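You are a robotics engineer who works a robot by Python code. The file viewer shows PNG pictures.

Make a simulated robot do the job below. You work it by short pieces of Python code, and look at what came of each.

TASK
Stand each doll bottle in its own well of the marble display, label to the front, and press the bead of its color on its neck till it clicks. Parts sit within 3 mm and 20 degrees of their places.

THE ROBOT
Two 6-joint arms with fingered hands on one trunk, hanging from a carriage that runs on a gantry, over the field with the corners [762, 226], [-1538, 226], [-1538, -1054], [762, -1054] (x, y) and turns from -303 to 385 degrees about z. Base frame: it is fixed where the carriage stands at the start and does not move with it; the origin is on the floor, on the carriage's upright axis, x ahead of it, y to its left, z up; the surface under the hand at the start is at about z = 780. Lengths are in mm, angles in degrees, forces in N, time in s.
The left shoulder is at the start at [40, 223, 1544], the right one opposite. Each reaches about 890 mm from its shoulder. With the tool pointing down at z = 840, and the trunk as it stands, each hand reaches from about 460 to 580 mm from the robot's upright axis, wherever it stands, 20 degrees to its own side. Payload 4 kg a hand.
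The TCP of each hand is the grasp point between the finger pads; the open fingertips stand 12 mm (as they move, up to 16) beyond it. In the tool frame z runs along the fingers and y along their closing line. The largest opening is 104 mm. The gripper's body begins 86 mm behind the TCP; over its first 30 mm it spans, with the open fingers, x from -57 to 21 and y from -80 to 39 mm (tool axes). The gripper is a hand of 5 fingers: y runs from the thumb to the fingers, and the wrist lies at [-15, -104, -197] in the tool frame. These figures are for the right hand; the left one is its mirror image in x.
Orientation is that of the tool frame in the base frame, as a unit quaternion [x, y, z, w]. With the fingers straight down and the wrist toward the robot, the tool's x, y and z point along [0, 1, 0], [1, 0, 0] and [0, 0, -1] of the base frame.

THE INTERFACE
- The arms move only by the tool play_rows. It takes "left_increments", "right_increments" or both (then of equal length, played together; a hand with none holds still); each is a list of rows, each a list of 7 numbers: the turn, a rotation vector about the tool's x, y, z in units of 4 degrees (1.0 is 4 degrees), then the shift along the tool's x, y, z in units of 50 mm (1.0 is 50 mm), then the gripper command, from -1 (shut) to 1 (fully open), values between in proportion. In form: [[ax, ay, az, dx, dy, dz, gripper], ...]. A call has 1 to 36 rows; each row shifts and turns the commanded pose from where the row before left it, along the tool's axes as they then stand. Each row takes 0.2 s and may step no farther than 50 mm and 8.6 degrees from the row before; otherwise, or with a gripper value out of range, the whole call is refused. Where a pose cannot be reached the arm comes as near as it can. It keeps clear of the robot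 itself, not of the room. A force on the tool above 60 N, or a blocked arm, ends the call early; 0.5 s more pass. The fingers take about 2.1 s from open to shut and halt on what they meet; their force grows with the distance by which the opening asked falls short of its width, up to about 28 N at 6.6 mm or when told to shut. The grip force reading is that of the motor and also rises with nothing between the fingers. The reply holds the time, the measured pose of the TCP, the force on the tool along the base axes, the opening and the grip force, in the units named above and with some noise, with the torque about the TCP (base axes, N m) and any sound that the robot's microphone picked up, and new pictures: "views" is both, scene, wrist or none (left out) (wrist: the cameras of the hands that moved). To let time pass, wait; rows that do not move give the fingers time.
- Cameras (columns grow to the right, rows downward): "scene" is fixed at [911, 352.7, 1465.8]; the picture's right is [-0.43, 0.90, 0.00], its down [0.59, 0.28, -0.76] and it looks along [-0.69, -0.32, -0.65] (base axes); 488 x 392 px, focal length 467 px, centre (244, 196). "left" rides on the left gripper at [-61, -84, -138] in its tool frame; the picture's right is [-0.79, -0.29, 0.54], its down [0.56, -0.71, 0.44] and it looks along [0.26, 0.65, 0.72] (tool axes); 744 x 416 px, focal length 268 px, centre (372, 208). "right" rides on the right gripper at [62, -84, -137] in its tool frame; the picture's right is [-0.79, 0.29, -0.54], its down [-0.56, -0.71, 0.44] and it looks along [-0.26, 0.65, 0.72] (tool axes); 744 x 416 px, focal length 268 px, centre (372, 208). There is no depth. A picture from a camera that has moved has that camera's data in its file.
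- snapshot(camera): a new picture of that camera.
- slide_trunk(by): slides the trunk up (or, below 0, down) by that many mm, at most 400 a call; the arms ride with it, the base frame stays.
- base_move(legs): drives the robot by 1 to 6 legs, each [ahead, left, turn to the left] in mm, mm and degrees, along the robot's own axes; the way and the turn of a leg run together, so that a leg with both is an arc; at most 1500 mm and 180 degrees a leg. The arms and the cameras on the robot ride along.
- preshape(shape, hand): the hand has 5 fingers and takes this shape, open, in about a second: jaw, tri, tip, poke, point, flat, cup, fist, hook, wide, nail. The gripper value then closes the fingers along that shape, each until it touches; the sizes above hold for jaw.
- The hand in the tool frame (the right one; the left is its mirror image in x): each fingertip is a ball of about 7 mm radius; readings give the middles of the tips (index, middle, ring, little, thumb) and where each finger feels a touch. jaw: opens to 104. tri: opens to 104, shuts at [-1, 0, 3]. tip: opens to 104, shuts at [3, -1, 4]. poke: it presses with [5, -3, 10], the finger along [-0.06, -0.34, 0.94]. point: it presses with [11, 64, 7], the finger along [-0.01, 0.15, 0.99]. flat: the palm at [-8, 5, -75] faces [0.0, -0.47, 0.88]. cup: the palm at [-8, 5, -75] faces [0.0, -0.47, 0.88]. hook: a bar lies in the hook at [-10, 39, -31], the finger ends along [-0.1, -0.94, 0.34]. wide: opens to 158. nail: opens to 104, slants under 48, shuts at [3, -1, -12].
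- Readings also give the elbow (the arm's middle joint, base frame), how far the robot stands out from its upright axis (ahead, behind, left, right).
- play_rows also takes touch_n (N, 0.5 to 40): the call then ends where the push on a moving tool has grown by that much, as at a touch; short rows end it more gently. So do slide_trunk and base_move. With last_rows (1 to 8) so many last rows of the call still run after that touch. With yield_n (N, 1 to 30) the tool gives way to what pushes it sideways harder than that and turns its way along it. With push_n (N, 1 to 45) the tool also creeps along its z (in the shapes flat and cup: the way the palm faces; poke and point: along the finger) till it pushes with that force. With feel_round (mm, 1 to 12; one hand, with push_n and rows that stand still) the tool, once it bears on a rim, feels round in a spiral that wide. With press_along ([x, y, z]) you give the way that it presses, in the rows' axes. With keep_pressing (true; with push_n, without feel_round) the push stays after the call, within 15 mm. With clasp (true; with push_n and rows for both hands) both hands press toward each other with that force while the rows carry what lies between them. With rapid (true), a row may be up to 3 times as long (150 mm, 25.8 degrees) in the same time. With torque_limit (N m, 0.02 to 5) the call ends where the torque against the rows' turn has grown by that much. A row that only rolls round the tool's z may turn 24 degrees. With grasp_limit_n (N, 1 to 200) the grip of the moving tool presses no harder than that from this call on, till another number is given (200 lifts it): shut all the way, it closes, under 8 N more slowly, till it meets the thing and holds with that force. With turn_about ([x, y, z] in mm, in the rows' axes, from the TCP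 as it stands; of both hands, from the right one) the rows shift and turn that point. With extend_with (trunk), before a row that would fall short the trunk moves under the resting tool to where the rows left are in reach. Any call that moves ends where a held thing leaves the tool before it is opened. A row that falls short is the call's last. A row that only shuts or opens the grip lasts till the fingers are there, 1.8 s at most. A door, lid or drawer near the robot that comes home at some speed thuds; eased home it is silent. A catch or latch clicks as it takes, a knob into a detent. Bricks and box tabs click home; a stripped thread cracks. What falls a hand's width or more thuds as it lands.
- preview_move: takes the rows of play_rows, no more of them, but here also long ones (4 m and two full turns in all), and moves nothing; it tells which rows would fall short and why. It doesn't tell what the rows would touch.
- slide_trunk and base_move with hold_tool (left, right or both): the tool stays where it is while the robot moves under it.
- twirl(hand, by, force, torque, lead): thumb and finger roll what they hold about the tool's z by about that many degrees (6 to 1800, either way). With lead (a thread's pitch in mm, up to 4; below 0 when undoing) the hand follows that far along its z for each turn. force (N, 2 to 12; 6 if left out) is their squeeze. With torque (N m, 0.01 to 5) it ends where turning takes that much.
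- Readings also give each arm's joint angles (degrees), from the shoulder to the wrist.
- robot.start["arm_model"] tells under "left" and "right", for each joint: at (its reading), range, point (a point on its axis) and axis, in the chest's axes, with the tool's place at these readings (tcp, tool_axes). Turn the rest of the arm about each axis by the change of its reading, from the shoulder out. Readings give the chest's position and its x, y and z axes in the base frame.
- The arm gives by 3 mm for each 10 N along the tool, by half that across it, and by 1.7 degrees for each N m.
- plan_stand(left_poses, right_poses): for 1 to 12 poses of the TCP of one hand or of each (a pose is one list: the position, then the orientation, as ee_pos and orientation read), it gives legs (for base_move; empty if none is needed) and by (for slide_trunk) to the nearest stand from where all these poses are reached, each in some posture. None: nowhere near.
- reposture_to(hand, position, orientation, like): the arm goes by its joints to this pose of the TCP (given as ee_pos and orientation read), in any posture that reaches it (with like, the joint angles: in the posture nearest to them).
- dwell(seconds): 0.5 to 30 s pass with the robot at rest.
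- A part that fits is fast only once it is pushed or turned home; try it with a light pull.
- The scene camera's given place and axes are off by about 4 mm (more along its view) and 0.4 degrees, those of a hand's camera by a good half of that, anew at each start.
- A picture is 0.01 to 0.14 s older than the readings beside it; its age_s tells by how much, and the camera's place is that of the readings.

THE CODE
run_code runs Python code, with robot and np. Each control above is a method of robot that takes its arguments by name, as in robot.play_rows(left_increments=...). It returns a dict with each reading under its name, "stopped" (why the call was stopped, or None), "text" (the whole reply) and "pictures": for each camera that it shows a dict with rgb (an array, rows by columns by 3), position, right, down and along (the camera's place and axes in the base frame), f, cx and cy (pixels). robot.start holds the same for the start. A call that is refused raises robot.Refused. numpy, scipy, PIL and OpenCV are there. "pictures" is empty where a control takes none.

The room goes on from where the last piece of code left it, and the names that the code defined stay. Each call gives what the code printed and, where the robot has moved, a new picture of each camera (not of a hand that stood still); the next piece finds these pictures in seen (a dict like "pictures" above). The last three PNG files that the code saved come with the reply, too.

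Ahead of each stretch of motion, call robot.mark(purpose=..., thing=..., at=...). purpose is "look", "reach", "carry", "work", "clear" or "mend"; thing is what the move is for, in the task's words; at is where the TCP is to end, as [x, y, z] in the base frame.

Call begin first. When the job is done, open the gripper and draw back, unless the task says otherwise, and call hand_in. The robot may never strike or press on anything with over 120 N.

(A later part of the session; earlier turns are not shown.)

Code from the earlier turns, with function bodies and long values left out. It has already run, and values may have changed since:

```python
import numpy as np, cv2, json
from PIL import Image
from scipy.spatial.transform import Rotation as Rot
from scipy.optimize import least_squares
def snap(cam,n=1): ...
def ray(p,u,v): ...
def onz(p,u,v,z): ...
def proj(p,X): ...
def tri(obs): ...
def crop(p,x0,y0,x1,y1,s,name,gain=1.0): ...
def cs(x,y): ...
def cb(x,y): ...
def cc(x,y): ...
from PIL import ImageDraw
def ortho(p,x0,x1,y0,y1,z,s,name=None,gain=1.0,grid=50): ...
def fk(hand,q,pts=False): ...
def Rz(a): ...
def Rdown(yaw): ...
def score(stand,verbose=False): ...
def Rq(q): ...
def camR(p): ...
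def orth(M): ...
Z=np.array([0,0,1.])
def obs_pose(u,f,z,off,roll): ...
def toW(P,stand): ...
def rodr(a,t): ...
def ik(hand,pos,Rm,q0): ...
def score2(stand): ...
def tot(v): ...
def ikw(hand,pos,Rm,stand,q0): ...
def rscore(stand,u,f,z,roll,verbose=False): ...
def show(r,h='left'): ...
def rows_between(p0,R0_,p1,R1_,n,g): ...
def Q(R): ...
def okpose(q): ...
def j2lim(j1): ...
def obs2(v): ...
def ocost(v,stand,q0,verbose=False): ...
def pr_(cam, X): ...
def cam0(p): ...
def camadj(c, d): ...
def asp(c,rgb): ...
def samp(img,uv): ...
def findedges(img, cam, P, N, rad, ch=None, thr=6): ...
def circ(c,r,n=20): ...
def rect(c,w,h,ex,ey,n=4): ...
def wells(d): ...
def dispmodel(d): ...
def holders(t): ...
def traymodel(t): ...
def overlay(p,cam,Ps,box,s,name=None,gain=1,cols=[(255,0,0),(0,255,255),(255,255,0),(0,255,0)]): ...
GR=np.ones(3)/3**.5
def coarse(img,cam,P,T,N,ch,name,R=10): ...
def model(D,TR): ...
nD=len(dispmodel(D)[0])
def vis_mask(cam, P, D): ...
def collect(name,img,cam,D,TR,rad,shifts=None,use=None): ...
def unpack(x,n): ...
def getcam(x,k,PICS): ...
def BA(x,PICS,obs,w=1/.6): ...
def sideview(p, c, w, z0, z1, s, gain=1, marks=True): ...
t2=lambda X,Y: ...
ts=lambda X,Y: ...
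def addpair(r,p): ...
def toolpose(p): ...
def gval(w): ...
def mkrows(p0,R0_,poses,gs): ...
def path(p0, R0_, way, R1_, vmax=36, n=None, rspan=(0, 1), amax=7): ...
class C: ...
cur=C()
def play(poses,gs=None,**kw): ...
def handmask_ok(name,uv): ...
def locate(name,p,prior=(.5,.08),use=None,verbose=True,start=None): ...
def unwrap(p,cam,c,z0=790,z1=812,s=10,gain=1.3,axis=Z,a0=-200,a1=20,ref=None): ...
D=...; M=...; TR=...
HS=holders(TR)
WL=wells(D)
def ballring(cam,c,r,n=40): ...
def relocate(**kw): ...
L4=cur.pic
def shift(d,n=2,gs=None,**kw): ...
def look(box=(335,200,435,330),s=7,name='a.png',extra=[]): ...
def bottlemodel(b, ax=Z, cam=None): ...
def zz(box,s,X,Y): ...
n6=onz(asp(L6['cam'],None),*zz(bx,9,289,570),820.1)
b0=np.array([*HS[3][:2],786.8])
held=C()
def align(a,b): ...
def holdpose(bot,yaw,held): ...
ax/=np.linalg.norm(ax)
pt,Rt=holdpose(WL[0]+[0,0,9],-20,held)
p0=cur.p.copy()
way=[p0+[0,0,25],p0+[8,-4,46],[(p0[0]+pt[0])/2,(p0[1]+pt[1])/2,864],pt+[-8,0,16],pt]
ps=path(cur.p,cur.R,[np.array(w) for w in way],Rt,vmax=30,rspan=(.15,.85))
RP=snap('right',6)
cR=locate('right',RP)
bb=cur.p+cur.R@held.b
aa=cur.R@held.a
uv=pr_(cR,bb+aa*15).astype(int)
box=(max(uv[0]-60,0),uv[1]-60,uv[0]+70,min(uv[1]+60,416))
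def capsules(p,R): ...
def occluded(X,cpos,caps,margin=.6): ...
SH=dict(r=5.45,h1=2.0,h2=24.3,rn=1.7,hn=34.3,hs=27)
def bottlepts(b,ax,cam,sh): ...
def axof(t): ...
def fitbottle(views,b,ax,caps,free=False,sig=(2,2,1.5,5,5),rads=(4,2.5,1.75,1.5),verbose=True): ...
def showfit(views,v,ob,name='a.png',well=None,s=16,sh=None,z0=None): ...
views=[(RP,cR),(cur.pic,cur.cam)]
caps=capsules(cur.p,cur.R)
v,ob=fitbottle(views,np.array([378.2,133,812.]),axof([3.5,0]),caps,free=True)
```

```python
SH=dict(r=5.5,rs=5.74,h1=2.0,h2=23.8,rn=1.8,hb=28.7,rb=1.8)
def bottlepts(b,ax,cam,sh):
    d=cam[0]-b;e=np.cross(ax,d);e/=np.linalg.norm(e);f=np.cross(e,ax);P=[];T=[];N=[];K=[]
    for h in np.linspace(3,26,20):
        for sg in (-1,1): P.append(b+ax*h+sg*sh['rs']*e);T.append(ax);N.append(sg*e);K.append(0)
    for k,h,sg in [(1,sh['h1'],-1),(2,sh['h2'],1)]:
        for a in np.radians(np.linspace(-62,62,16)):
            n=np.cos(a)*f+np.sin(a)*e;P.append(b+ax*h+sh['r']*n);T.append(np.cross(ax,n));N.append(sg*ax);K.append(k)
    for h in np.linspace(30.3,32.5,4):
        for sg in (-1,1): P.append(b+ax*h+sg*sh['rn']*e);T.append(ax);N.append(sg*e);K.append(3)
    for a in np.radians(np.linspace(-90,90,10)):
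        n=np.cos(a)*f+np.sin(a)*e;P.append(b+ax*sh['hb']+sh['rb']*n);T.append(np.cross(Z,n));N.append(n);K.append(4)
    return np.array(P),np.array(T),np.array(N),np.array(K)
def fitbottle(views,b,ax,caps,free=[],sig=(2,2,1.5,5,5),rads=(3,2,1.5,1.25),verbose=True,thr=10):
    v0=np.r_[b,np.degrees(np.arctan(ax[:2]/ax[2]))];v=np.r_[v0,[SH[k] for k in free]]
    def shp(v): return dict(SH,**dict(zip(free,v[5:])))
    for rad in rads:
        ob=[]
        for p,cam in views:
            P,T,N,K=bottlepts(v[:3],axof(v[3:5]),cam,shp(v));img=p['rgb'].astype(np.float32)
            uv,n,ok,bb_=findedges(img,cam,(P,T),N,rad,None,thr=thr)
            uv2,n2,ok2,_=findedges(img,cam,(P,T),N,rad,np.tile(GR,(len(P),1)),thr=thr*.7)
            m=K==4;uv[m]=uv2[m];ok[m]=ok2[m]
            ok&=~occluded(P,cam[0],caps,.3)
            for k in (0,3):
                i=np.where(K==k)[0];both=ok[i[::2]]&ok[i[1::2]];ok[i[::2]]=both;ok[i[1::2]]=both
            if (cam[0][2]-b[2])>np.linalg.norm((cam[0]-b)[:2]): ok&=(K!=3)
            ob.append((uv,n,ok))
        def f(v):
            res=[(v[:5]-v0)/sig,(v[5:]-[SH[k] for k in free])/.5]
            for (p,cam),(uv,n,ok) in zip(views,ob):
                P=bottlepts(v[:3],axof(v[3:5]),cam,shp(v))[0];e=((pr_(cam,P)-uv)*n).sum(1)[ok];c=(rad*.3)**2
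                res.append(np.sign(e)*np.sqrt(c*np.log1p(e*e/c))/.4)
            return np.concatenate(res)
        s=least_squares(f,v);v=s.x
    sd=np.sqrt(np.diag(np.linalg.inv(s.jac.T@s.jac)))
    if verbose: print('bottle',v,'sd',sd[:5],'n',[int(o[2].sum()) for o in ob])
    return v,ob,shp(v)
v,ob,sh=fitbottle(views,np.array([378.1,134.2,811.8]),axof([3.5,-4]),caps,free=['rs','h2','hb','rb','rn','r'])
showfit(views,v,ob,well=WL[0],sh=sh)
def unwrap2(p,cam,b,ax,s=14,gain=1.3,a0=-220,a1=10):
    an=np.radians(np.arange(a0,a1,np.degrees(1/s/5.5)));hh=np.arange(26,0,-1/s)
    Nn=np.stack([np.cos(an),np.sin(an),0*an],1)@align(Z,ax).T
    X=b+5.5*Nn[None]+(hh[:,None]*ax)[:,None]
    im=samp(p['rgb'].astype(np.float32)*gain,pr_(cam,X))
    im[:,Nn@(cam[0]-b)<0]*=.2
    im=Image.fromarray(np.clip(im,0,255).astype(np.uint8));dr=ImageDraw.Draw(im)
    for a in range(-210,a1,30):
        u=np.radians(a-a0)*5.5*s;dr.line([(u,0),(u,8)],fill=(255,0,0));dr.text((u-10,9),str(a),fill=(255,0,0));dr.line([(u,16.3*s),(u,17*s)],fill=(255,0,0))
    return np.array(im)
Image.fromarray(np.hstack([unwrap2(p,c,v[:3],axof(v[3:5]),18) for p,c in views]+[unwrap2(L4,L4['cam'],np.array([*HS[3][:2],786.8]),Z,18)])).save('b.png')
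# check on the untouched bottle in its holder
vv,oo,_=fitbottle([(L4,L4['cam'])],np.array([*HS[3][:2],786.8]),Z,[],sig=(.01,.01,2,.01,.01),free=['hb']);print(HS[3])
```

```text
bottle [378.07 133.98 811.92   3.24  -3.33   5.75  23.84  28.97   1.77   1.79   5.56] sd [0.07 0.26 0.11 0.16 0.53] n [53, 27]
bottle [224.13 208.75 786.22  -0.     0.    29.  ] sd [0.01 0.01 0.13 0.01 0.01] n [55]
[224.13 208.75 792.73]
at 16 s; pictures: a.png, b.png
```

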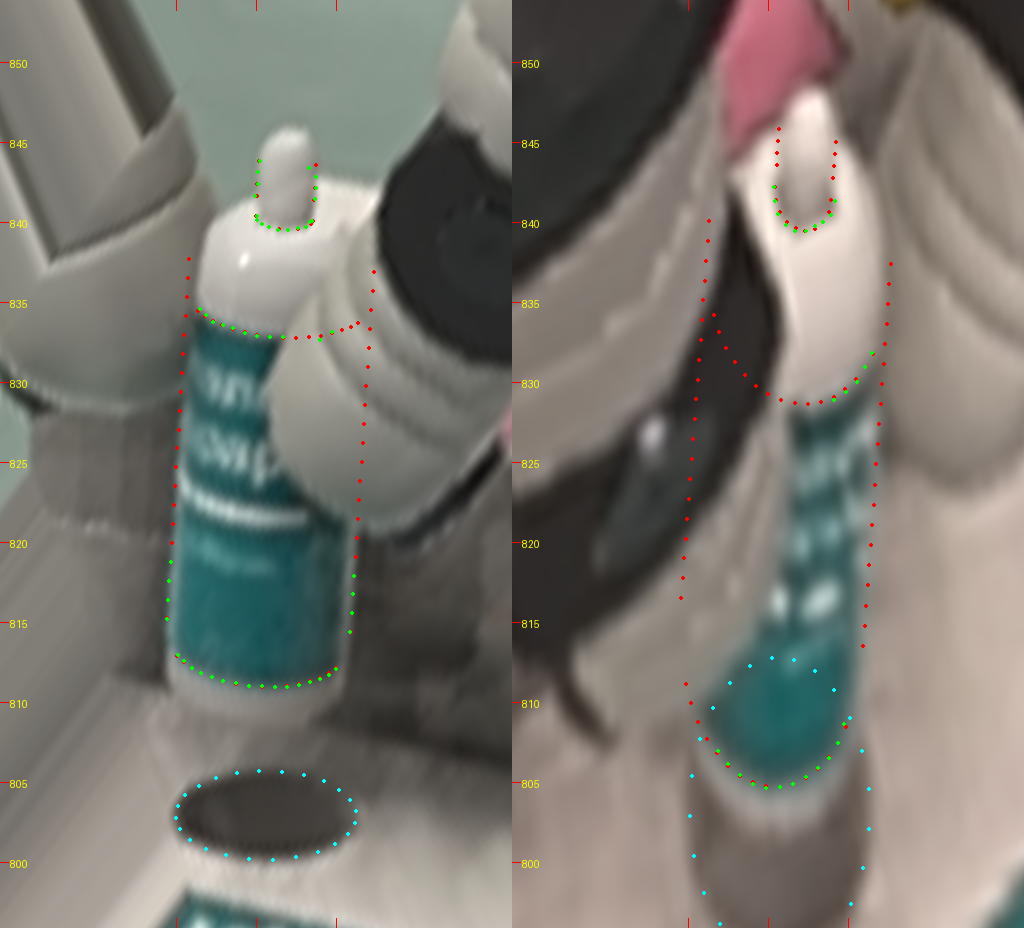

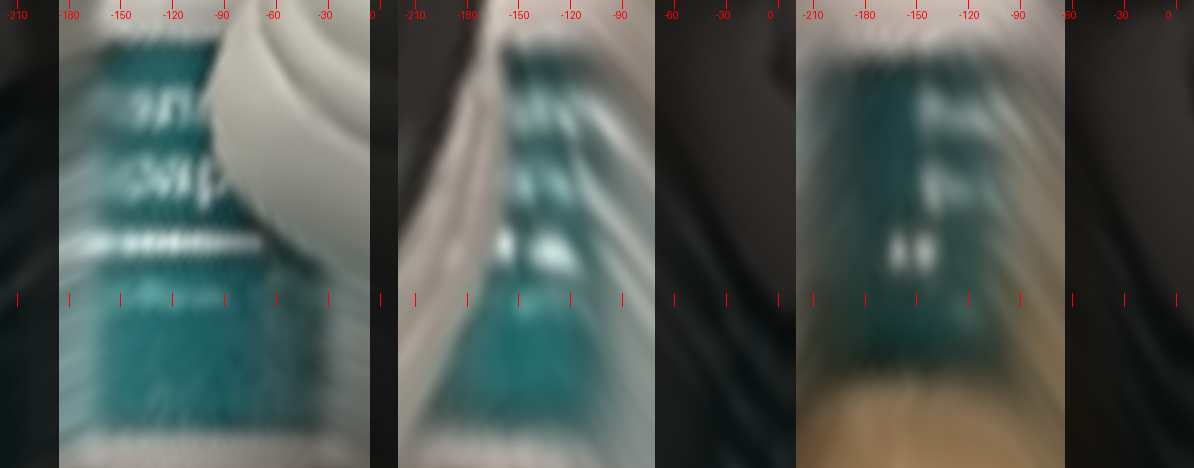

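```python
SH.update(rs=5.75,r=5.55,hb=29.0,h2=23.8,rb=1.77,rn=1.79)
def sethold(v):
    held.b=cur.R.T@(v[:3]-cur.p);held.a=cur.R.T@axof(v[3:5])
    print('in hand: bottom',held.b,'tilt',np.degrees(held.a[:2]),'at h21',held.b+21*held.a)
def measure(k,name='a.png',**kw):
    global RP,cR,views
    RP=snap('right',6);cR=locate('right',RP,verbose=False)
    views=[(RP,cR),(cur.pic,cur.cam)]
    v,ob,sh=fitbottle(views,cur.p+cur.R@held.b,cur.R@held.a,capsules(cur.p,cur.R),**kw)
    showfit(views,v,ob,name,well=WL[k],s=12,z0=WL[k][2]-12)
    print('foot - well',v[:3]-WL[k],'tilt',v[3:5]);sethold(v);return v
def aimpose(k,h,dyaw=0,frac=1):
    a=cur.R@held.a
    A=Rot.from_matrix(align(a,Z)).as_rotvec()*frac
    R=Rz(dyaw)@Rot.from_rotvec(A).as_matrix()@cur.R
    return WL[k]+[0,0,h]-R@held.b,R
def line(pt,Rt,n):
    rv=Rot.from_matrix(cur.R.T@Rt).as_rotvec()
    return [(cur.p+(pt-cur.p)*(i+1)/n,cur.R@Rot.from_rotvec(rv*(i+1)/n).as_matrix()) for i in range(n)]
sethold(v)
pt,Rt=aimpose(0,3)
r=play(line(pt,Rt,3),-1);relocate();print('true err',cur.p-pt)
v=measure(0)
```

```text
in hand: bottom [-0.85 -2.54 24.24] tilt [1.63 0.23] at h21 [-0.26 -2.45  3.25]
t 16.8 stop: None | pos [379.23 135.46 829.39] err [-1.77  2.71 -1.14] yaw -20.0 zax [0.94 1.92] F [0.2, 0.4, 1.2] w 5.2 g 5.1 tips [-5.8, 9.3, 4.6] [1.2, -11.0, 3.1]
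    ['left_touch: [[-4.4, 3.9, 3.7], -, -, -, [0.1, -4.9, 3.4]]', "left joints allow a turn about the tool's z of: [120.0, -20.0]"]
locate left 85 med 0.11 d [ 0.68 -1.51  0.16  0.13  0.05 -0.02] tipshift [ 0.6  -1.99  0.15]
true err [-1.17  0.72 -0.98]
bottle [377.55 134.48 805.22   0.02  -0.61] sd [0.06 0.15 0.06 0.16 0.32] n [49, 27]
foot - well [-1.1   1.04  1.95] tilt [ 0.02 -0.61]
in hand: bottom [-0.7  -2.62 24.31] tilt [1.48 0.53] at h21 [-0.16 -2.42  3.31]
at 17 s; pictures: scene, left, a.png
```

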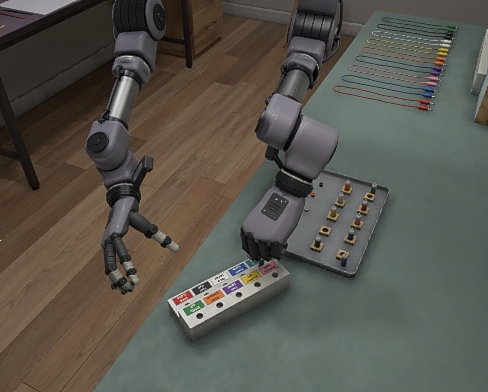

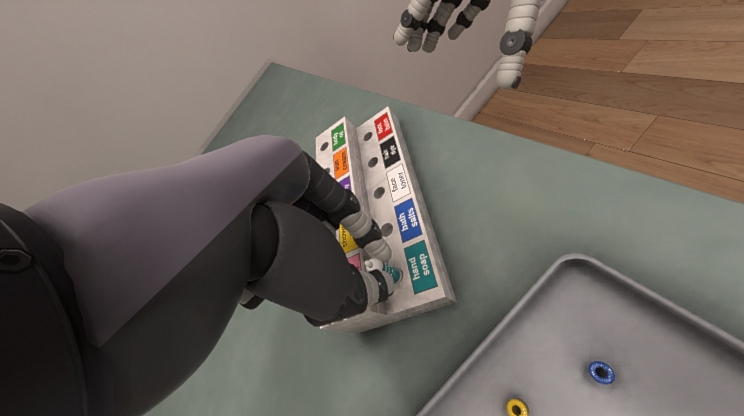

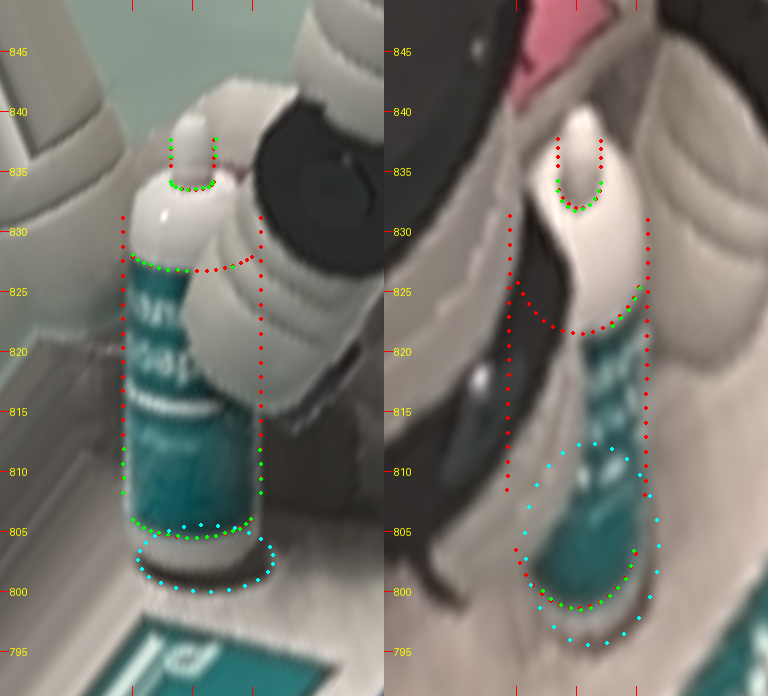

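```python
HANDPOLY=np.array([[0,195],[140,160],[270,128],[305,136],[345,172],[392,228],[400,255],[410,275],[402,302],[372,320],[320,332],[245,318],[205,416],[0,416]],np.float32)
HM=np.ones((416,744),np.uint8);cv2.fillPoly(HM,[HANDPOLY.astype(np.int32)],0)
def handmask_ok(name,uv):
    if name=='scene': return np.ones(len(uv),bool)
    if name=='left':
        q=np.clip(np.round(np.nan_to_num(uv)).astype(int),0,[743,415]);return HM[q[:,1],q[:,0]]>0
    u=uv[:,0];v=uv[:,1]
    return (v<130)|((u<345)&(v<300))|(u<300)
def relocate(prior=(1.2,.15),**kw):
    cam=locate('left',cur.pic,prior=prior,**kw);c0=camadj(cam0(cur.pic),M[1])
    dR=cam[1]@c0[1].T
    p,R=toolpose(cur.pic);cur.p=cam[0]+dR@(p-c0[0]);cur.R=dR@R;cur.cam=cam
    return cam
for pri in [(.5,.08),(3,.5),(1.2,.15)]:
    relocate(pri);print(cur.p);v=measure(0)
ii,uv,n=collect('left',cur.pic['rgb'].astype(np.float32),cur.cam,D,TR,1.25)
overlay(cur.pic,cur.cam,[model(D,TR)[0][:nD],uv],(300,100,470,330),5,'b.png');
```

```text
locate left 152 med 0.1 d [ 0.7  -1.51  0.17  0.13  0.04 -0.02] tipshift [ 0.61 -1.98  0.13]
[379.83 133.48 829.53]
bottle [377.54 134.48 805.22   0.04  -0.58] sd [0.06 0.15 0.06 0.16 0.33] n [49, 27]
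foot - well [-1.11  1.04  1.95] tilt [ 0.04 -0.58]
in hand: bottom [-0.72 -2.63 24.28] tilt [1.51 0.54] at h21 [-0.16 -2.43  3.29]
locate left 152 med 0.1 d [ 1.17 -1.59  0.37  0.11 -0.07  0.02] tipshift [ 0.71 -2.08 -0.04]
[379.94 133.38 829.35]
bottle [377.53 134.38 805.28   0.01  -0.7 ] sd [0.06 0.15 0.06 0.16 0.33] n [49, 27]
foot - well [-1.11  0.94  2.01] tilt [ 0.01 -0.7 ]
in hand: bottom [-0.79 -2.75 24.05] tilt [1.5 0.6] at h21 [-0.24 -2.53  3.05]
locate left 152 med 0.1 d [ 0.89 -1.67  0.21  0.09 -0.   -0.01] tipshift [ 0.62 -2.06  0.12]
[379.85 133.4  829.52]
bottle [377.53 134.41 805.26   0.05  -0.65] sd [0.06 0.15 0.06 0.16 0.33] n [49, 27]
foot - well [-1.11  0.97  2.  ] tilt [ 0.05 -0.65]
in hand: bottom [-0.73 -2.65 24.23] tilt [1.5  0.57] at h21 [-0.18 -2.44  3.24]
at 17 s; pictures: a.png, b.png
```

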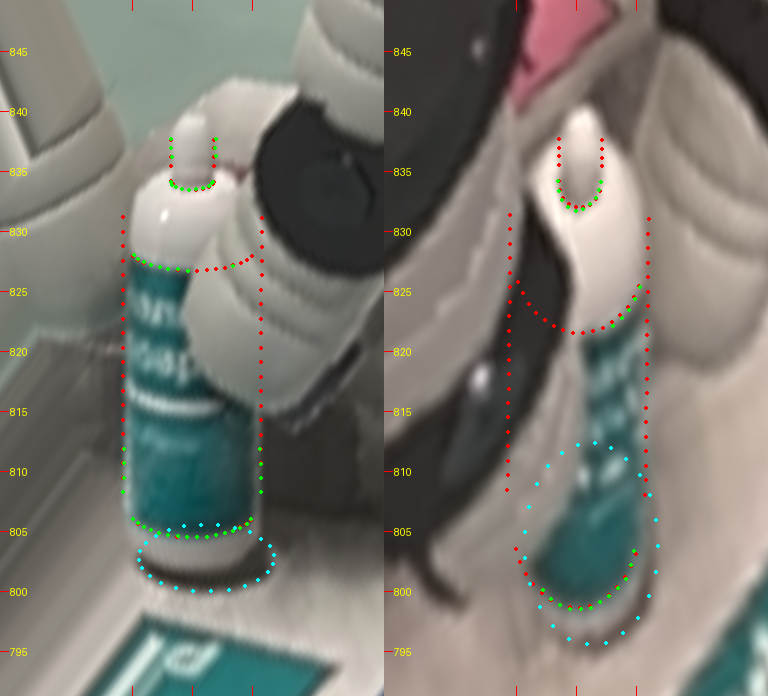

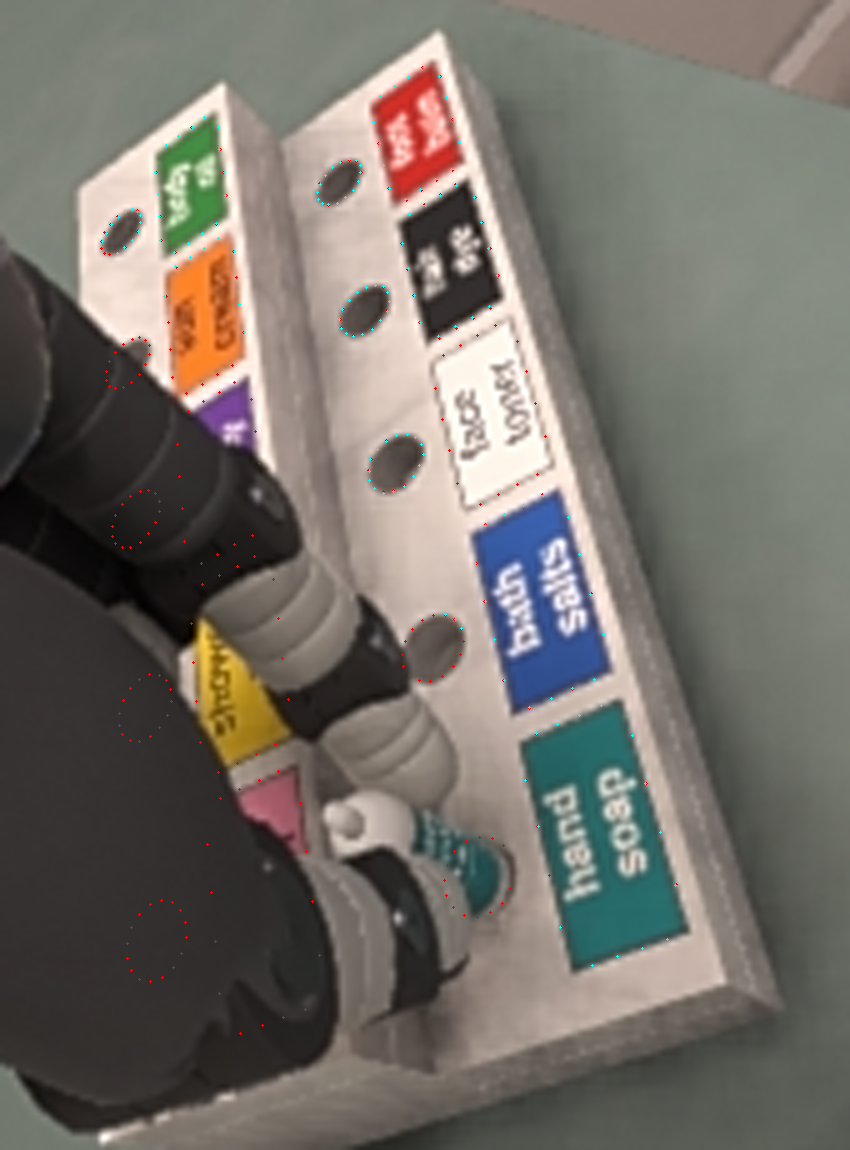

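```python
r=shift([1.1,-1.0,-.3],2,-1)
v=measure(0)
```

```text
t 17.5 stop: None | pos [381.09 134.82 830.43] err [0.14 2.42 1.21] yaw -20.0 zax [0.79 1.92] F [-0.1, -0.1, 0.3] w 5.3 g 5.0 tips [-5.1, 7.6, 3.7] [0.7, -10.7, 3.2]
    ['left_touch: [[-4.0, 4.1, 3.8], -, -, -, [-0.6, -4.5, 3.6]]', "left joints allow a turn about the tool's z of: [120.0, -20.0]"]
locate left 152 med 0.1 d [ 1.52 -0.95  0.13  0.1   0.04 -0.05] tipshift [-0.17 -2.   -0.57]
moved [ 1.07 -0.58  0.35] asked [ 1.1 -1.  -0.3]
bottle [378.42 133.35 805.52  -0.12  -0.22] sd [0.07 0.15 0.07 0.18 0.33] n [51, 27]
foot - well [-0.22 -0.09  2.26] tilt [-0.12 -0.22]
in hand: bottom [-1.2  -2.59 24.31] tilt [1.73 0.12] at h21 [-0.56 -2.55  3.32]
at 18 s; pictures: scene, a.png
```

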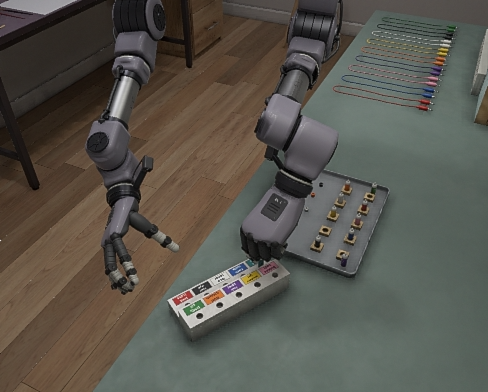

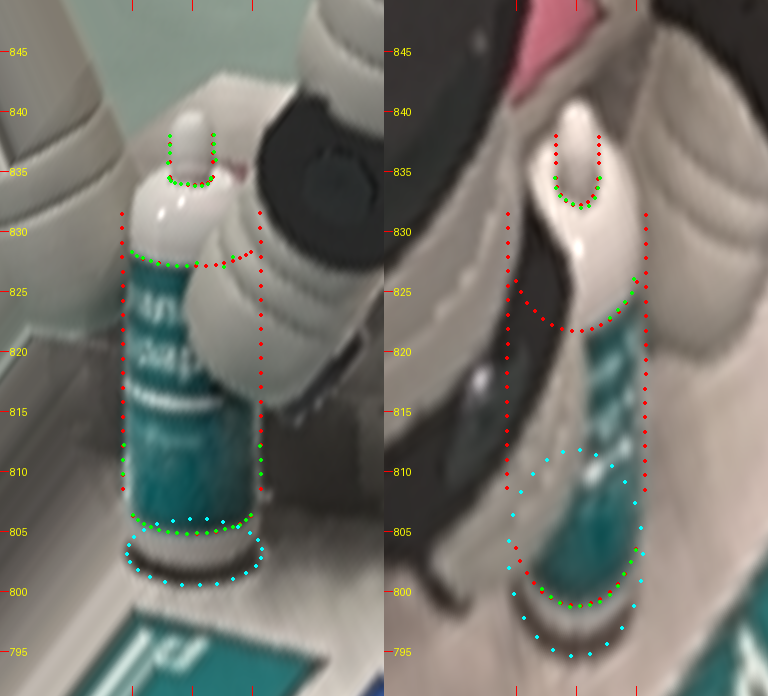

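```python
def descend(dxy,steps,touch=2.5,g=-1,**kw):
    p0=cur.p.copy();zs=np.cumsum(steps)
    ps=[(p0+[dxy[0],dxy[1],-z],cur.R) for z in zs]
    r=play(ps,g,touch_n=touch,**kw);relocate();print('moved',cur.p-p0)
    return r
r=descend([.2,.05],[1,1.5,1.5,1.5,1.5,1.5,1.2,1,.8,.7,.6,.6])
v=measure(0)
```

```text
t 20.8 stop: stopped in row 12 (left hand): the force on the tool changed by as much as was asked; the commanded pose now lies on the row's line, as far along as the tool got | pos [380.86 133.56 817.77] err [-0.26  0.69  1.3 ] yaw -20.1 zax [0.86 1.8 ] F [-0.1, 0.4, 1.2] w 5.1 g 5.0 tips [-5.1, 7.6, 3.7] [0.7, -10.7, 3.2]
    ['left_touch: [[-4.4, 3.9, 4.3], -, -, -, [0.2, -4.8, 3.4]]', "left joints allow a turn about the tool's z of: [110.0, -20.0]", "stopped in row 12 (left hand): the force on the tool changed by as much as was asked; the commanded pose now lies on the row's line, as far along as the tool got"]
locate left 142 med 0.1 d [ 0.44 -1.07  0.22  0.07 -0.03 -0.02] tipshift [ 0.59 -1.21  0.15]
moved [  0.53  -0.46 -11.95]
bottle [378.29 131.17 794.21   0.73   3.54] sd [0.23 0.21 0.08 0.43 0.48] n [27, 26]
foot - well [-0.35 -2.27 -9.05] tilt [0.73 3.54]
in hand: bottom [-3.01 -2.67 23.6 ] tilt [ 5.54 -0.26] at h21 [-0.98 -2.77  2.7 ]
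at 21 s; pictures: scene, left, a.png
```

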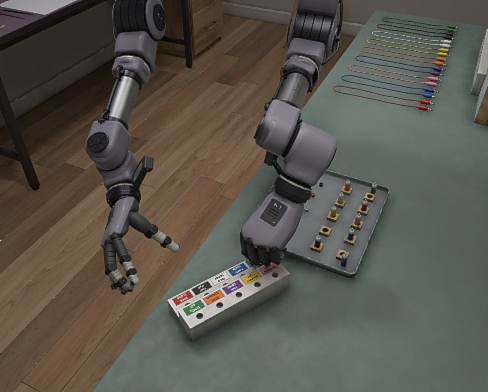

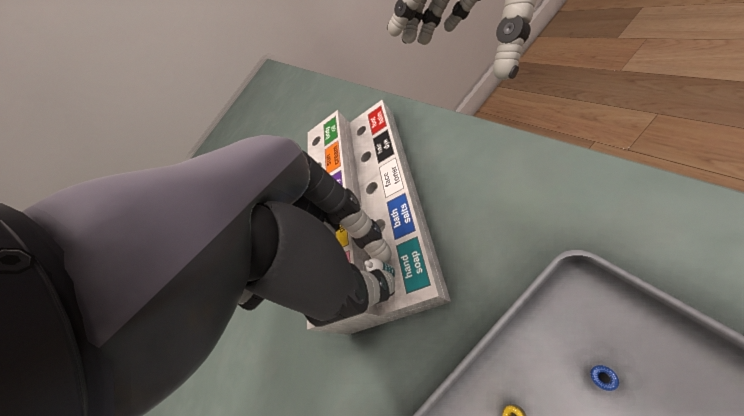

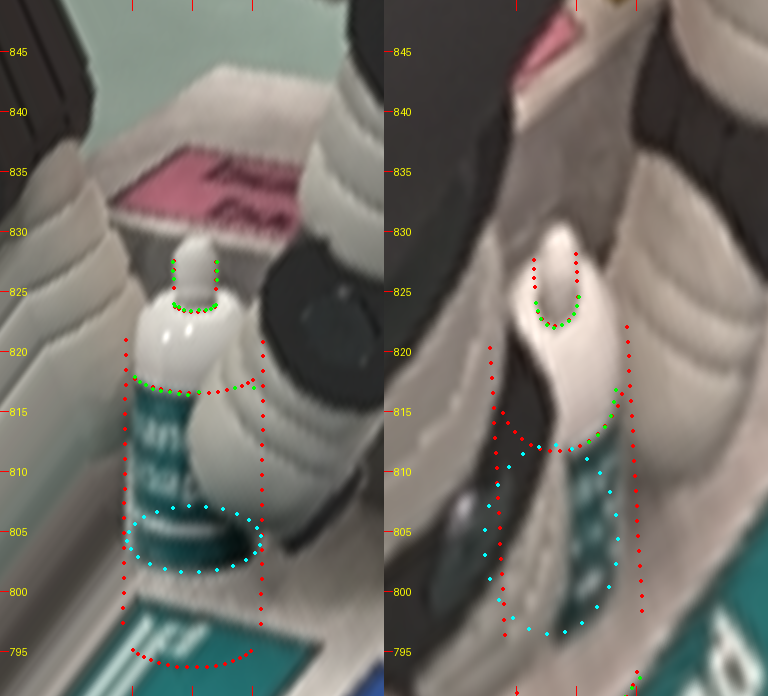

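```python
import re
def cmdpose():
    # commanded pose, read from previews (nothing moves)
    tips=np.array(cur.r['left_fingertips']);acc=[]
    for o in np.linspace(-.45,.45,7):
        d=cur.R.T@np.array([o,o,o])
        pr=robot.preview_move(left_increments=[[0,0,0,*(d/50).tolist(),cur.g]])
        acc.append(np.array(pr['left fingertips at the last pose, as now bent (base frame)'])-o)
    return np.mean(acc,0)
ROWS=[]
_play=play
def play(poses,gs=None,**kw):
    g_=cur.g if gs is None else gs
    if np.isscalar(g_): g_=[g_]*len(poses)
    rows=mkrows(cur.p,cur.R,poses,g_);pre=(cur.p.copy(),cur.R.copy())
    r=_play(poses,g_,**kw);ROWS.append(dict(rows=rows,r=r,pic=cur.pic,pre=pre,aim=poses[-1]));return r
robot.mark(purpose='clear',thing='teal doll bottle',at=(cur.p+[0,0,30]).tolist())
r=shift([0,0,0],1,gval(20))
def bottlepts_vis(P,zmin): return P[:,2]>zmin
_occ=occluded
ZMIN=[-1]
def occluded(X,cpos,caps,margin=.6): return _occ(X,cpos,caps,margin)|(X[:,2]<ZMIN[0]+1)
def capsules(p,R,op=0):
    return [(p+R@(np.array(a,float)+[1,s*op,0]),p+R@(np.array(b,float)+[1,s*op*.8,0]),r) for a,b,r,s in [((-5.5,7.5,5.5),(-7.5,22,-13),7.3,1),((-7.5,22,-13),(-10,38,-45),9,1),((0,-12.5,2.5),(1,-22,-15),8.7,-1),((1,-22,-15),(0,-45,-55),11,-1)]]
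ZMIN[0]=WL[0][2]
RP=snap('right',6);cR=locate('right',RP,verbose=False);views=[(RP,cR),(cur.pic,cur.cam)]
v,ob,sh=fitbottle(views,WL[0]-[0,0,9],Z,capsules(cur.p,cur.R,6),sig=(.3,.3,2,4,4));print(v[:3]-WL[0])
showfit(views,v,ob,'a.png',well=WL[0],s=12,z0=790)
Image.fromarray(np.hstack([unwrap2(p,c,v[:3],axof(v[3:5]),18) for p,c in views])).save('b.png')
```

```text
t 22.2 stop: None | pos [380.89 133.44 817.48] err [-0.57  1.09 -0.44] yaw -20.1 zax [0.87 1.79] F [-0.6, 0.2, -0.1] w 19.0 g 0.0 tips [-6.8, 16.7, 3.6] [-0.2, -18.9, 2.8]
    ['left_mean force: [-0.12, 0.08, 0.26]', 'right_mean force: [0.07, -0.15, 0.11]', "left joints allow a turn about the tool's z of: [110.0, -20.0]"]
locate left 142 med 0.09 d [ 0.34 -1.21  0.15  0.04 -0.01 -0.02] tipshift [ 0.58 -1.23  0.26]
moved [ 0.02 -0.15 -0.18] asked [0 0 0]
bottle [378.6  133.45 794.3   -0.34  -0.74] sd [0.09 0.25 0.08 0.23 0.59] n [52, 38]
[-0.05  0.02 -8.96]
at 22 s; pictures: scene, left, a.png, b.png
```

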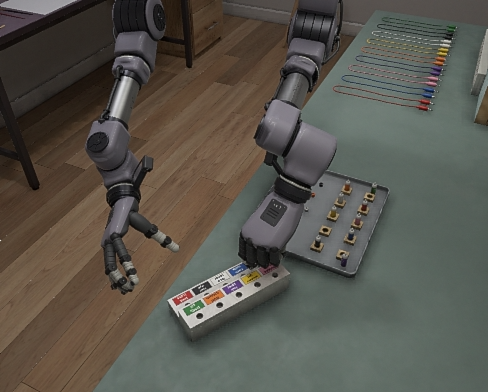

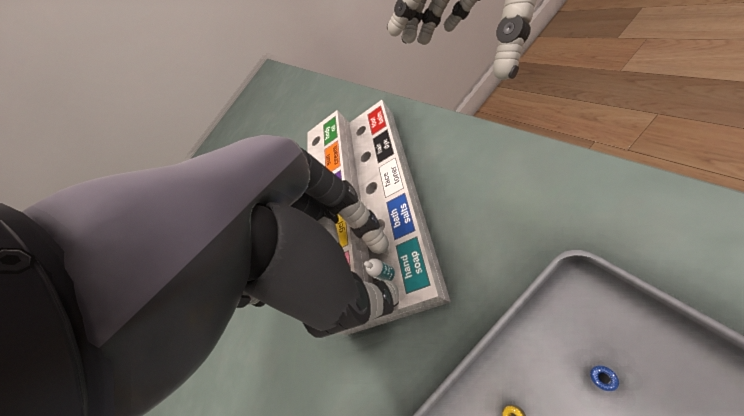

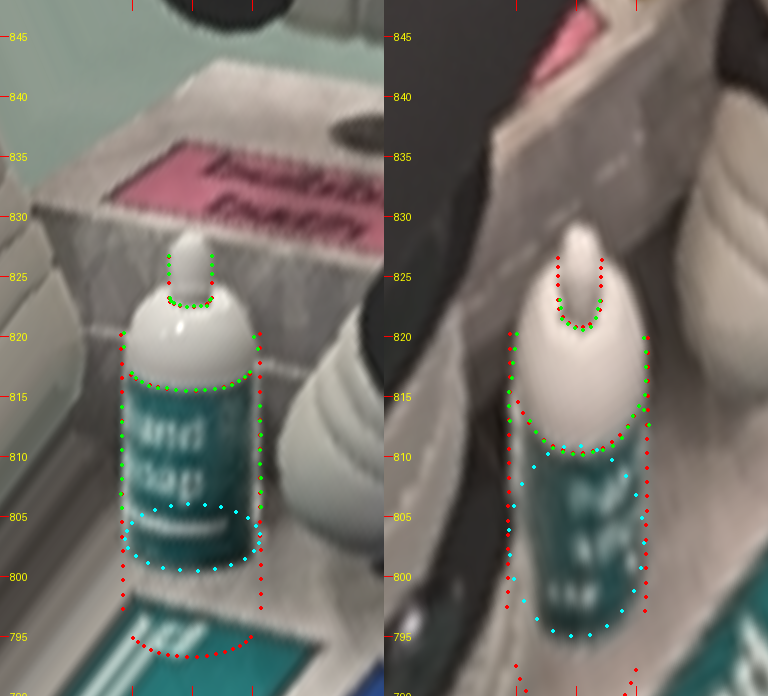

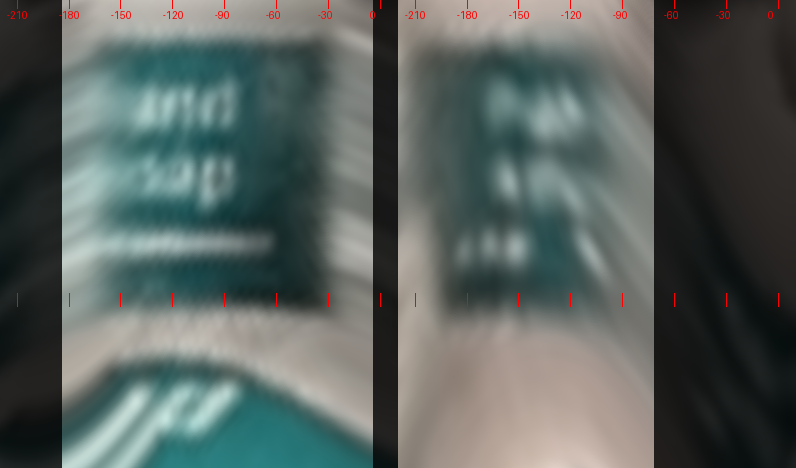

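```python
PIN=np.array([-.9,-2.5,3.3]);ZG=807.8
BOT={'orange':HS[0],'white':HS[1],'yellow':HS[2],'teal':HS[3],'black':HS[4],'red':HS[6],'pink':HS[7],'blue':HS[8],'purple':np.array([293.3,267.2,792.7]),'green':np.array([61.,268,792.7])}
BOT={k:np.array([v_[0],v_[1],786.4]) for k,v_ in BOT.items()}
def run(ps,gs=None,**kw):
    g_=cur.g if gs is None else gs
    if np.isscalar(g_): g_=[g_]*len(ps)
    t_=robot.preview_move(left_increments=mkrows(cur.p,cur.R,ps,g_))['text'].split('\n')[0]
    if not t_.startswith('every'): raise RuntimeError(t_)
    r=play(ps,g_,**kw);relocate();print('true err',cur.p-ps[-1][0]);return r
def labels(names,name='b.png',s=14,gain=1.6):
    ims=[]
    for n_ in names:
        im=Image.fromarray(unwrap2(cur.pic,cur.cam,BOT[n_],Z,s,gain,a0=-230,a1=20));ImageDraw.Draw(im).text((5,im.size[1]-14),n_,fill=(255,255,0));ims.append(np.array(im))
    Image.fromarray(np.hstack(ims)).save(name)
def tohover(col,yaw,zh=842,w=24,prev=None,off=(0,0)):
    Rg=Rdown(yaw);pt=np.array([BOT[col][0]+off[0],BOT[col][1]+off[1],zh])-Rg@PIN;p0=cur.p.copy()
    top=max(p0[2]+38,866);dirn=(pt-p0)*[1,1,0];L_=np.linalg.norm(dirn);dirn/=L_
    way=[p0+[0,0,20],p0+[0,0,33]+dirn*6,np.r_[(p0+dirn*min(60,L_*.4))[:2],top],pt-dirn*25+[0,0,12],pt]
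    ps=path(cur.p,cur.R,way,Rg,vmax=40,rspan=(.15,.9))
    robot.mark(purpose='reach',thing=col+' doll bottle',at=[BOT[col][0],BOT[col][1],ZG+3.3])
    gs=[cur.g if (p_[2]<p0[2]+28 and i<len(ps)/2) else gval(w) for i,(p_,_) in enumerate(ps)]
    return run(ps,gs)
r=tohover('blue',5)
labels(['blue','black','pink','purple'])
crop(cur.pic,300,180,480,416,4,'a.png',1.2);
```

```text
t 24.5 stop: None | pos [227.03 264.34 845.86] err [-0.82  2.39  0.56] yaw 5.2 zax [ 0.15 -0.2 ] F [0.1, 0.0, 0.1] w 23.0 g 0.1 tips [-7.0, 17.9, 4.3] [0.4, -19.7, 3.7]
    ["left joints allow a turn about the tool's z of: [130.0, -150.0]"]
locate left 324 med 0.14 d [ 0.32 -1.18  0.5   0.07  0.02  0.07] tipshift [ 1.32 -0.79  0.05]
true err [0.5  1.6  0.61]
at 24 s; pictures: scene, left, b.png, a.png
```

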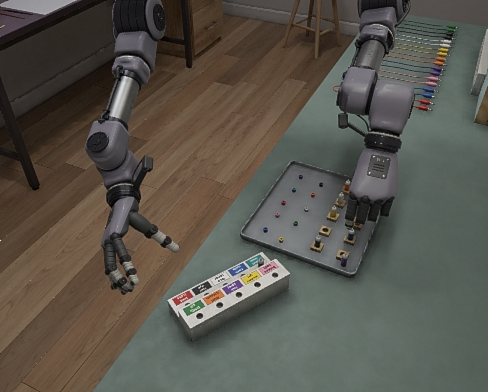

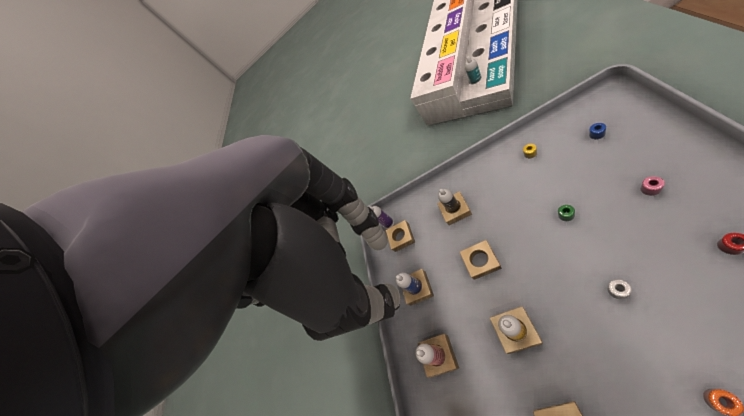

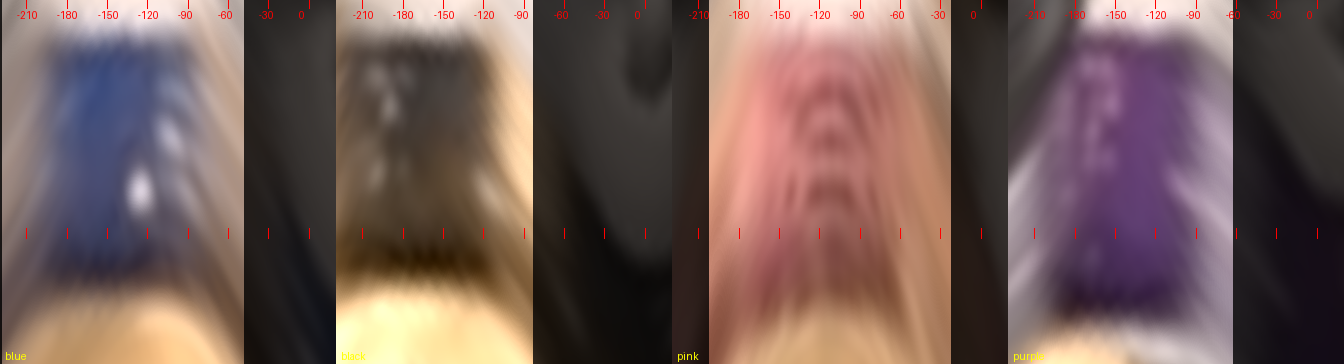

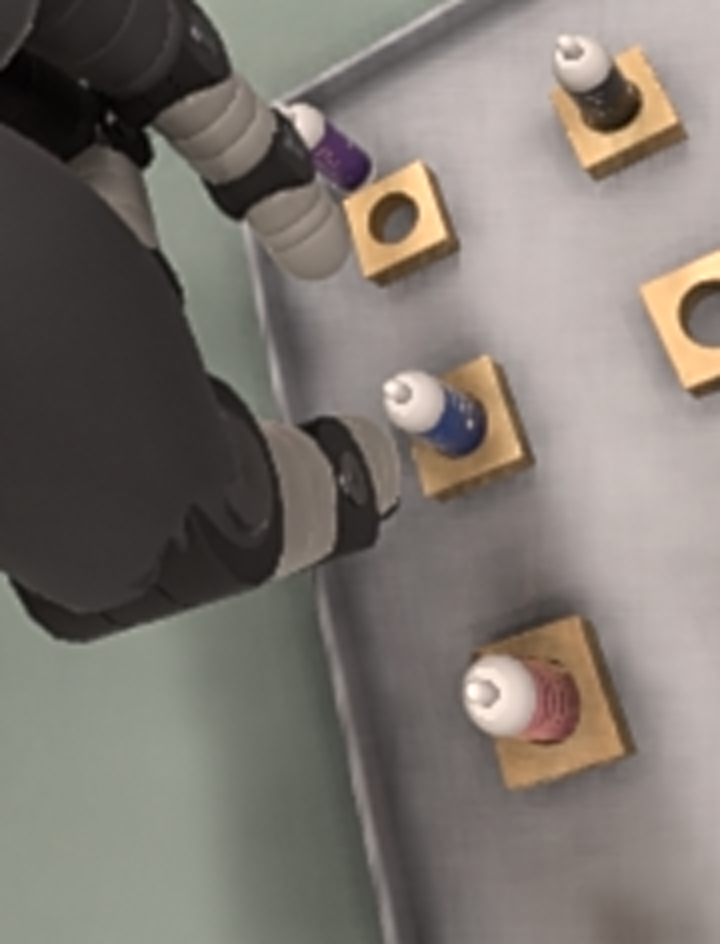

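```python
def approach(col,yaw,dz=7,w=None):
    Rg=Rdown(yaw);B=np.array([*BOT[col][:2],ZG+dz]);pt=B-Rg@PIN
    dyaw=abs(np.degrees(np.linalg.norm(Rot.from_matrix(cur.R.T@Rg).as_rotvec())))
    ps=path(cur.p,cur.R,[pt+[0,0,.4*(cur.p[2]-pt[2])],pt],Rg,n=int(max(4,np.ceil(dyaw/3.3))),rspan=(0,.75))
    return run(ps,None if w is None else gval(w))
def pinerr(col): return np.array([*BOT[col][:2],ZG])-(cur.p+cur.R@PIN)
def seat(col,w=19,n=3):
    d=pinerr(col);p0=cur.p.copy()
    fr=[(.8,.3),(1,.7),(1,1)] if n==3 else [(1,.5),(1,1)]
    ps=[(p0+d*[a,a,b],cur.R) for a,b in fr]
    r=play(ps,gval(w));relocate();print('pinch err',pinerr(col));return r
def checkbottle(col,name='a.png'):
    v,ob,sh=fitbottle([(cur.pic,cur.cam)],BOT[col],Z,capsules(cur.p,cur.R,7),sig=(2,2,.05,.05,.05));print(col,'seen - assumed',v[:3]-BOT[col])
    look(s=6,name=name,extra=[bottlepts(v[:3],Z,cur.cam,SH)[0]]);return v
ZMIN[0]=793
r=approach('blue',24);print(pinerr('blue'));checkbottle('blue');labels(['blue','pink'],s=16)
```

```text
t 25.9 stop: None | pos [226.89 261.42 816.9 ] err [-0.46 -1.25 -1.2 ] yaw 24.1 zax [-0.33  0.06] F [0.0, -0.1, -0.7] w 23.0 g 0.1 tips [-7.0, 17.9, 4.3] [0.4, -19.7, 3.7]
    ["left joints allow a turn about the tool's z of: [170.0, -160.0]"]
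locate left 172 med 0.15 d [-1.88  0.82  0.81  0.12  0.07  0.  ] tipshift [-0.07  1.96  0.07]
true err [-0.54  0.7  -1.13]
[ 0.55 -0.7  -5.88]
bottle [225.35 260.7  786.4   -0.    -0.  ] sd [0.09 0.09 0.05 0.05 0.05] n [36]
blue seen - assumed [-0.08 -0.13 -0.  ]
at 26 s; pictures: scene, left, a.png, b.png
```

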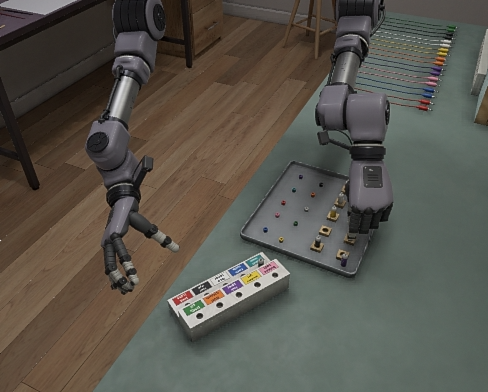

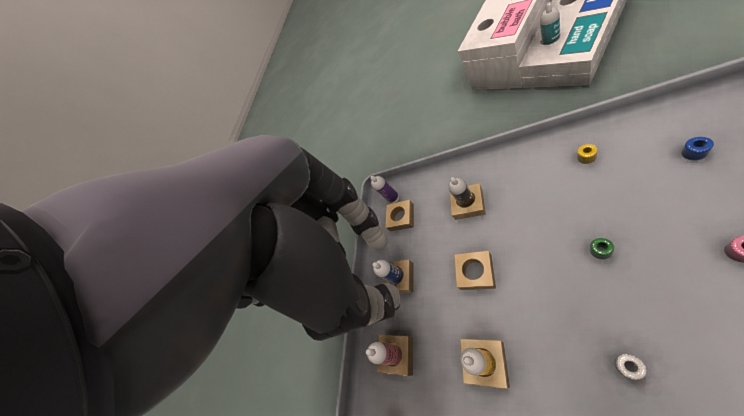

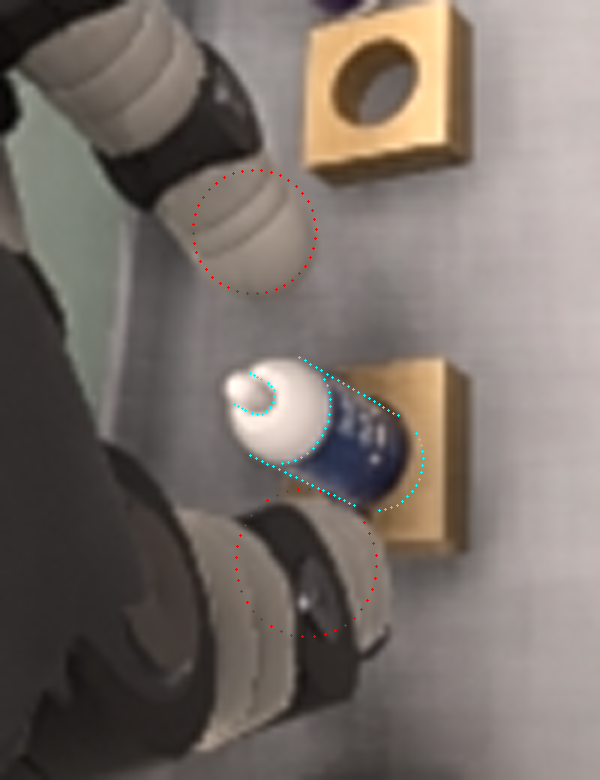

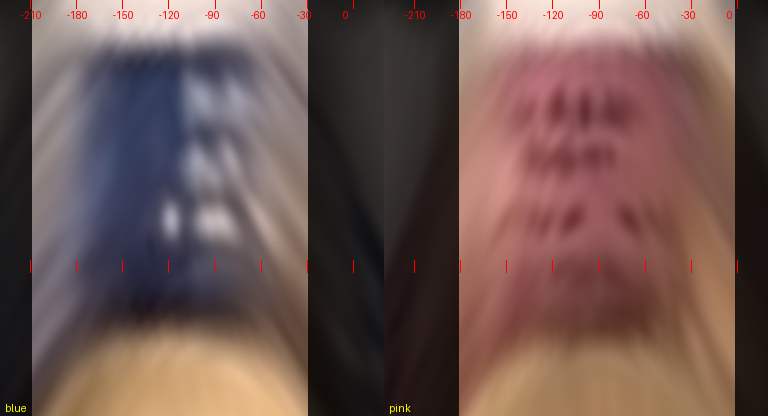

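```python
r=seat('blue')
e=pinerr('blue')
def grip(col,d=(0,0,0)):
    r=shift(d,1,-1,grasp_limit_n=5)
    ZMIN[0]=793
    v,ob,sh=fitbottle([(cur.pic,cur.cam)],BOT[col],Z,capsules(cur.p,cur.R),sig=(.7,.7,.2,4,4))
    look(s=7,extra=[bottlepts(v[:3],axof(v[3:5]),cur.cam,SH)[0]]);sethold(v);return r
if np.linalg.norm(e[:2])<.7: r=grip('blue')
```

```text
t 26.9 stop: None | pos [227.73 263.18 811.64] err [0.37 0.51 0.55] yaw 23.9 zax [-0.25  0.11] F [-0.5, -0.1, 0.3] w 18.6 g 0.0 tips [-7.2, 15.7, 3.6] [-0.2, -17.2, 3.2]
    ["left joints allow a turn about the tool's z of: [180.0, -160.0]"]
locate left 158 med 0.13 d [-0.28  0.5  -0.22  0.05  0.05 -0.06] tipshift [-0.39  0.06  0.04]
pinch err [ 0.03 -0.57 -0.58]
t 28.2 stop: None | pos [227.58 263.08 811.51] err [ 0.24 -0.17 -0.16] yaw 23.9 zax [-0.27  0.1 ] F [-0.3, -0.6, 0.4] w 4.9 g 4.6 tips [-5.7, 8.1, 4.3] [1.2, -11.6, 2.6]
    ['left_mean force: [0.37, -0.25, 0.19]', 'left_touch: [[-3.8, 4.3, 3.7], -, -, -, [0.6, -4.5, 2.6]]', 'right_mean force: [0.09, 0.0, 0.15]', "left joints allow a turn about the tool's z of: [180.0, -160.0]"]
locate left 158 med 0.13 d [-0.06  0.34 -0.14  0.03  0.03 -0.06] tipshift [-0.27 -0.05 -0.05]
moved [-0.03 -0.22 -0.21] asked [0 0 0]
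bottle [225.41 261.01 786.41  -0.06   2.82] sd [0.65 0.62 0.2  1.3  1.32] n [16]
in hand: bottom [-1.13 -2.47 25.07] tilt [2.74 0.91] at h21 [-0.13 -2.14  4.09]
at 28 s; pictures: scene, left, a.png
```

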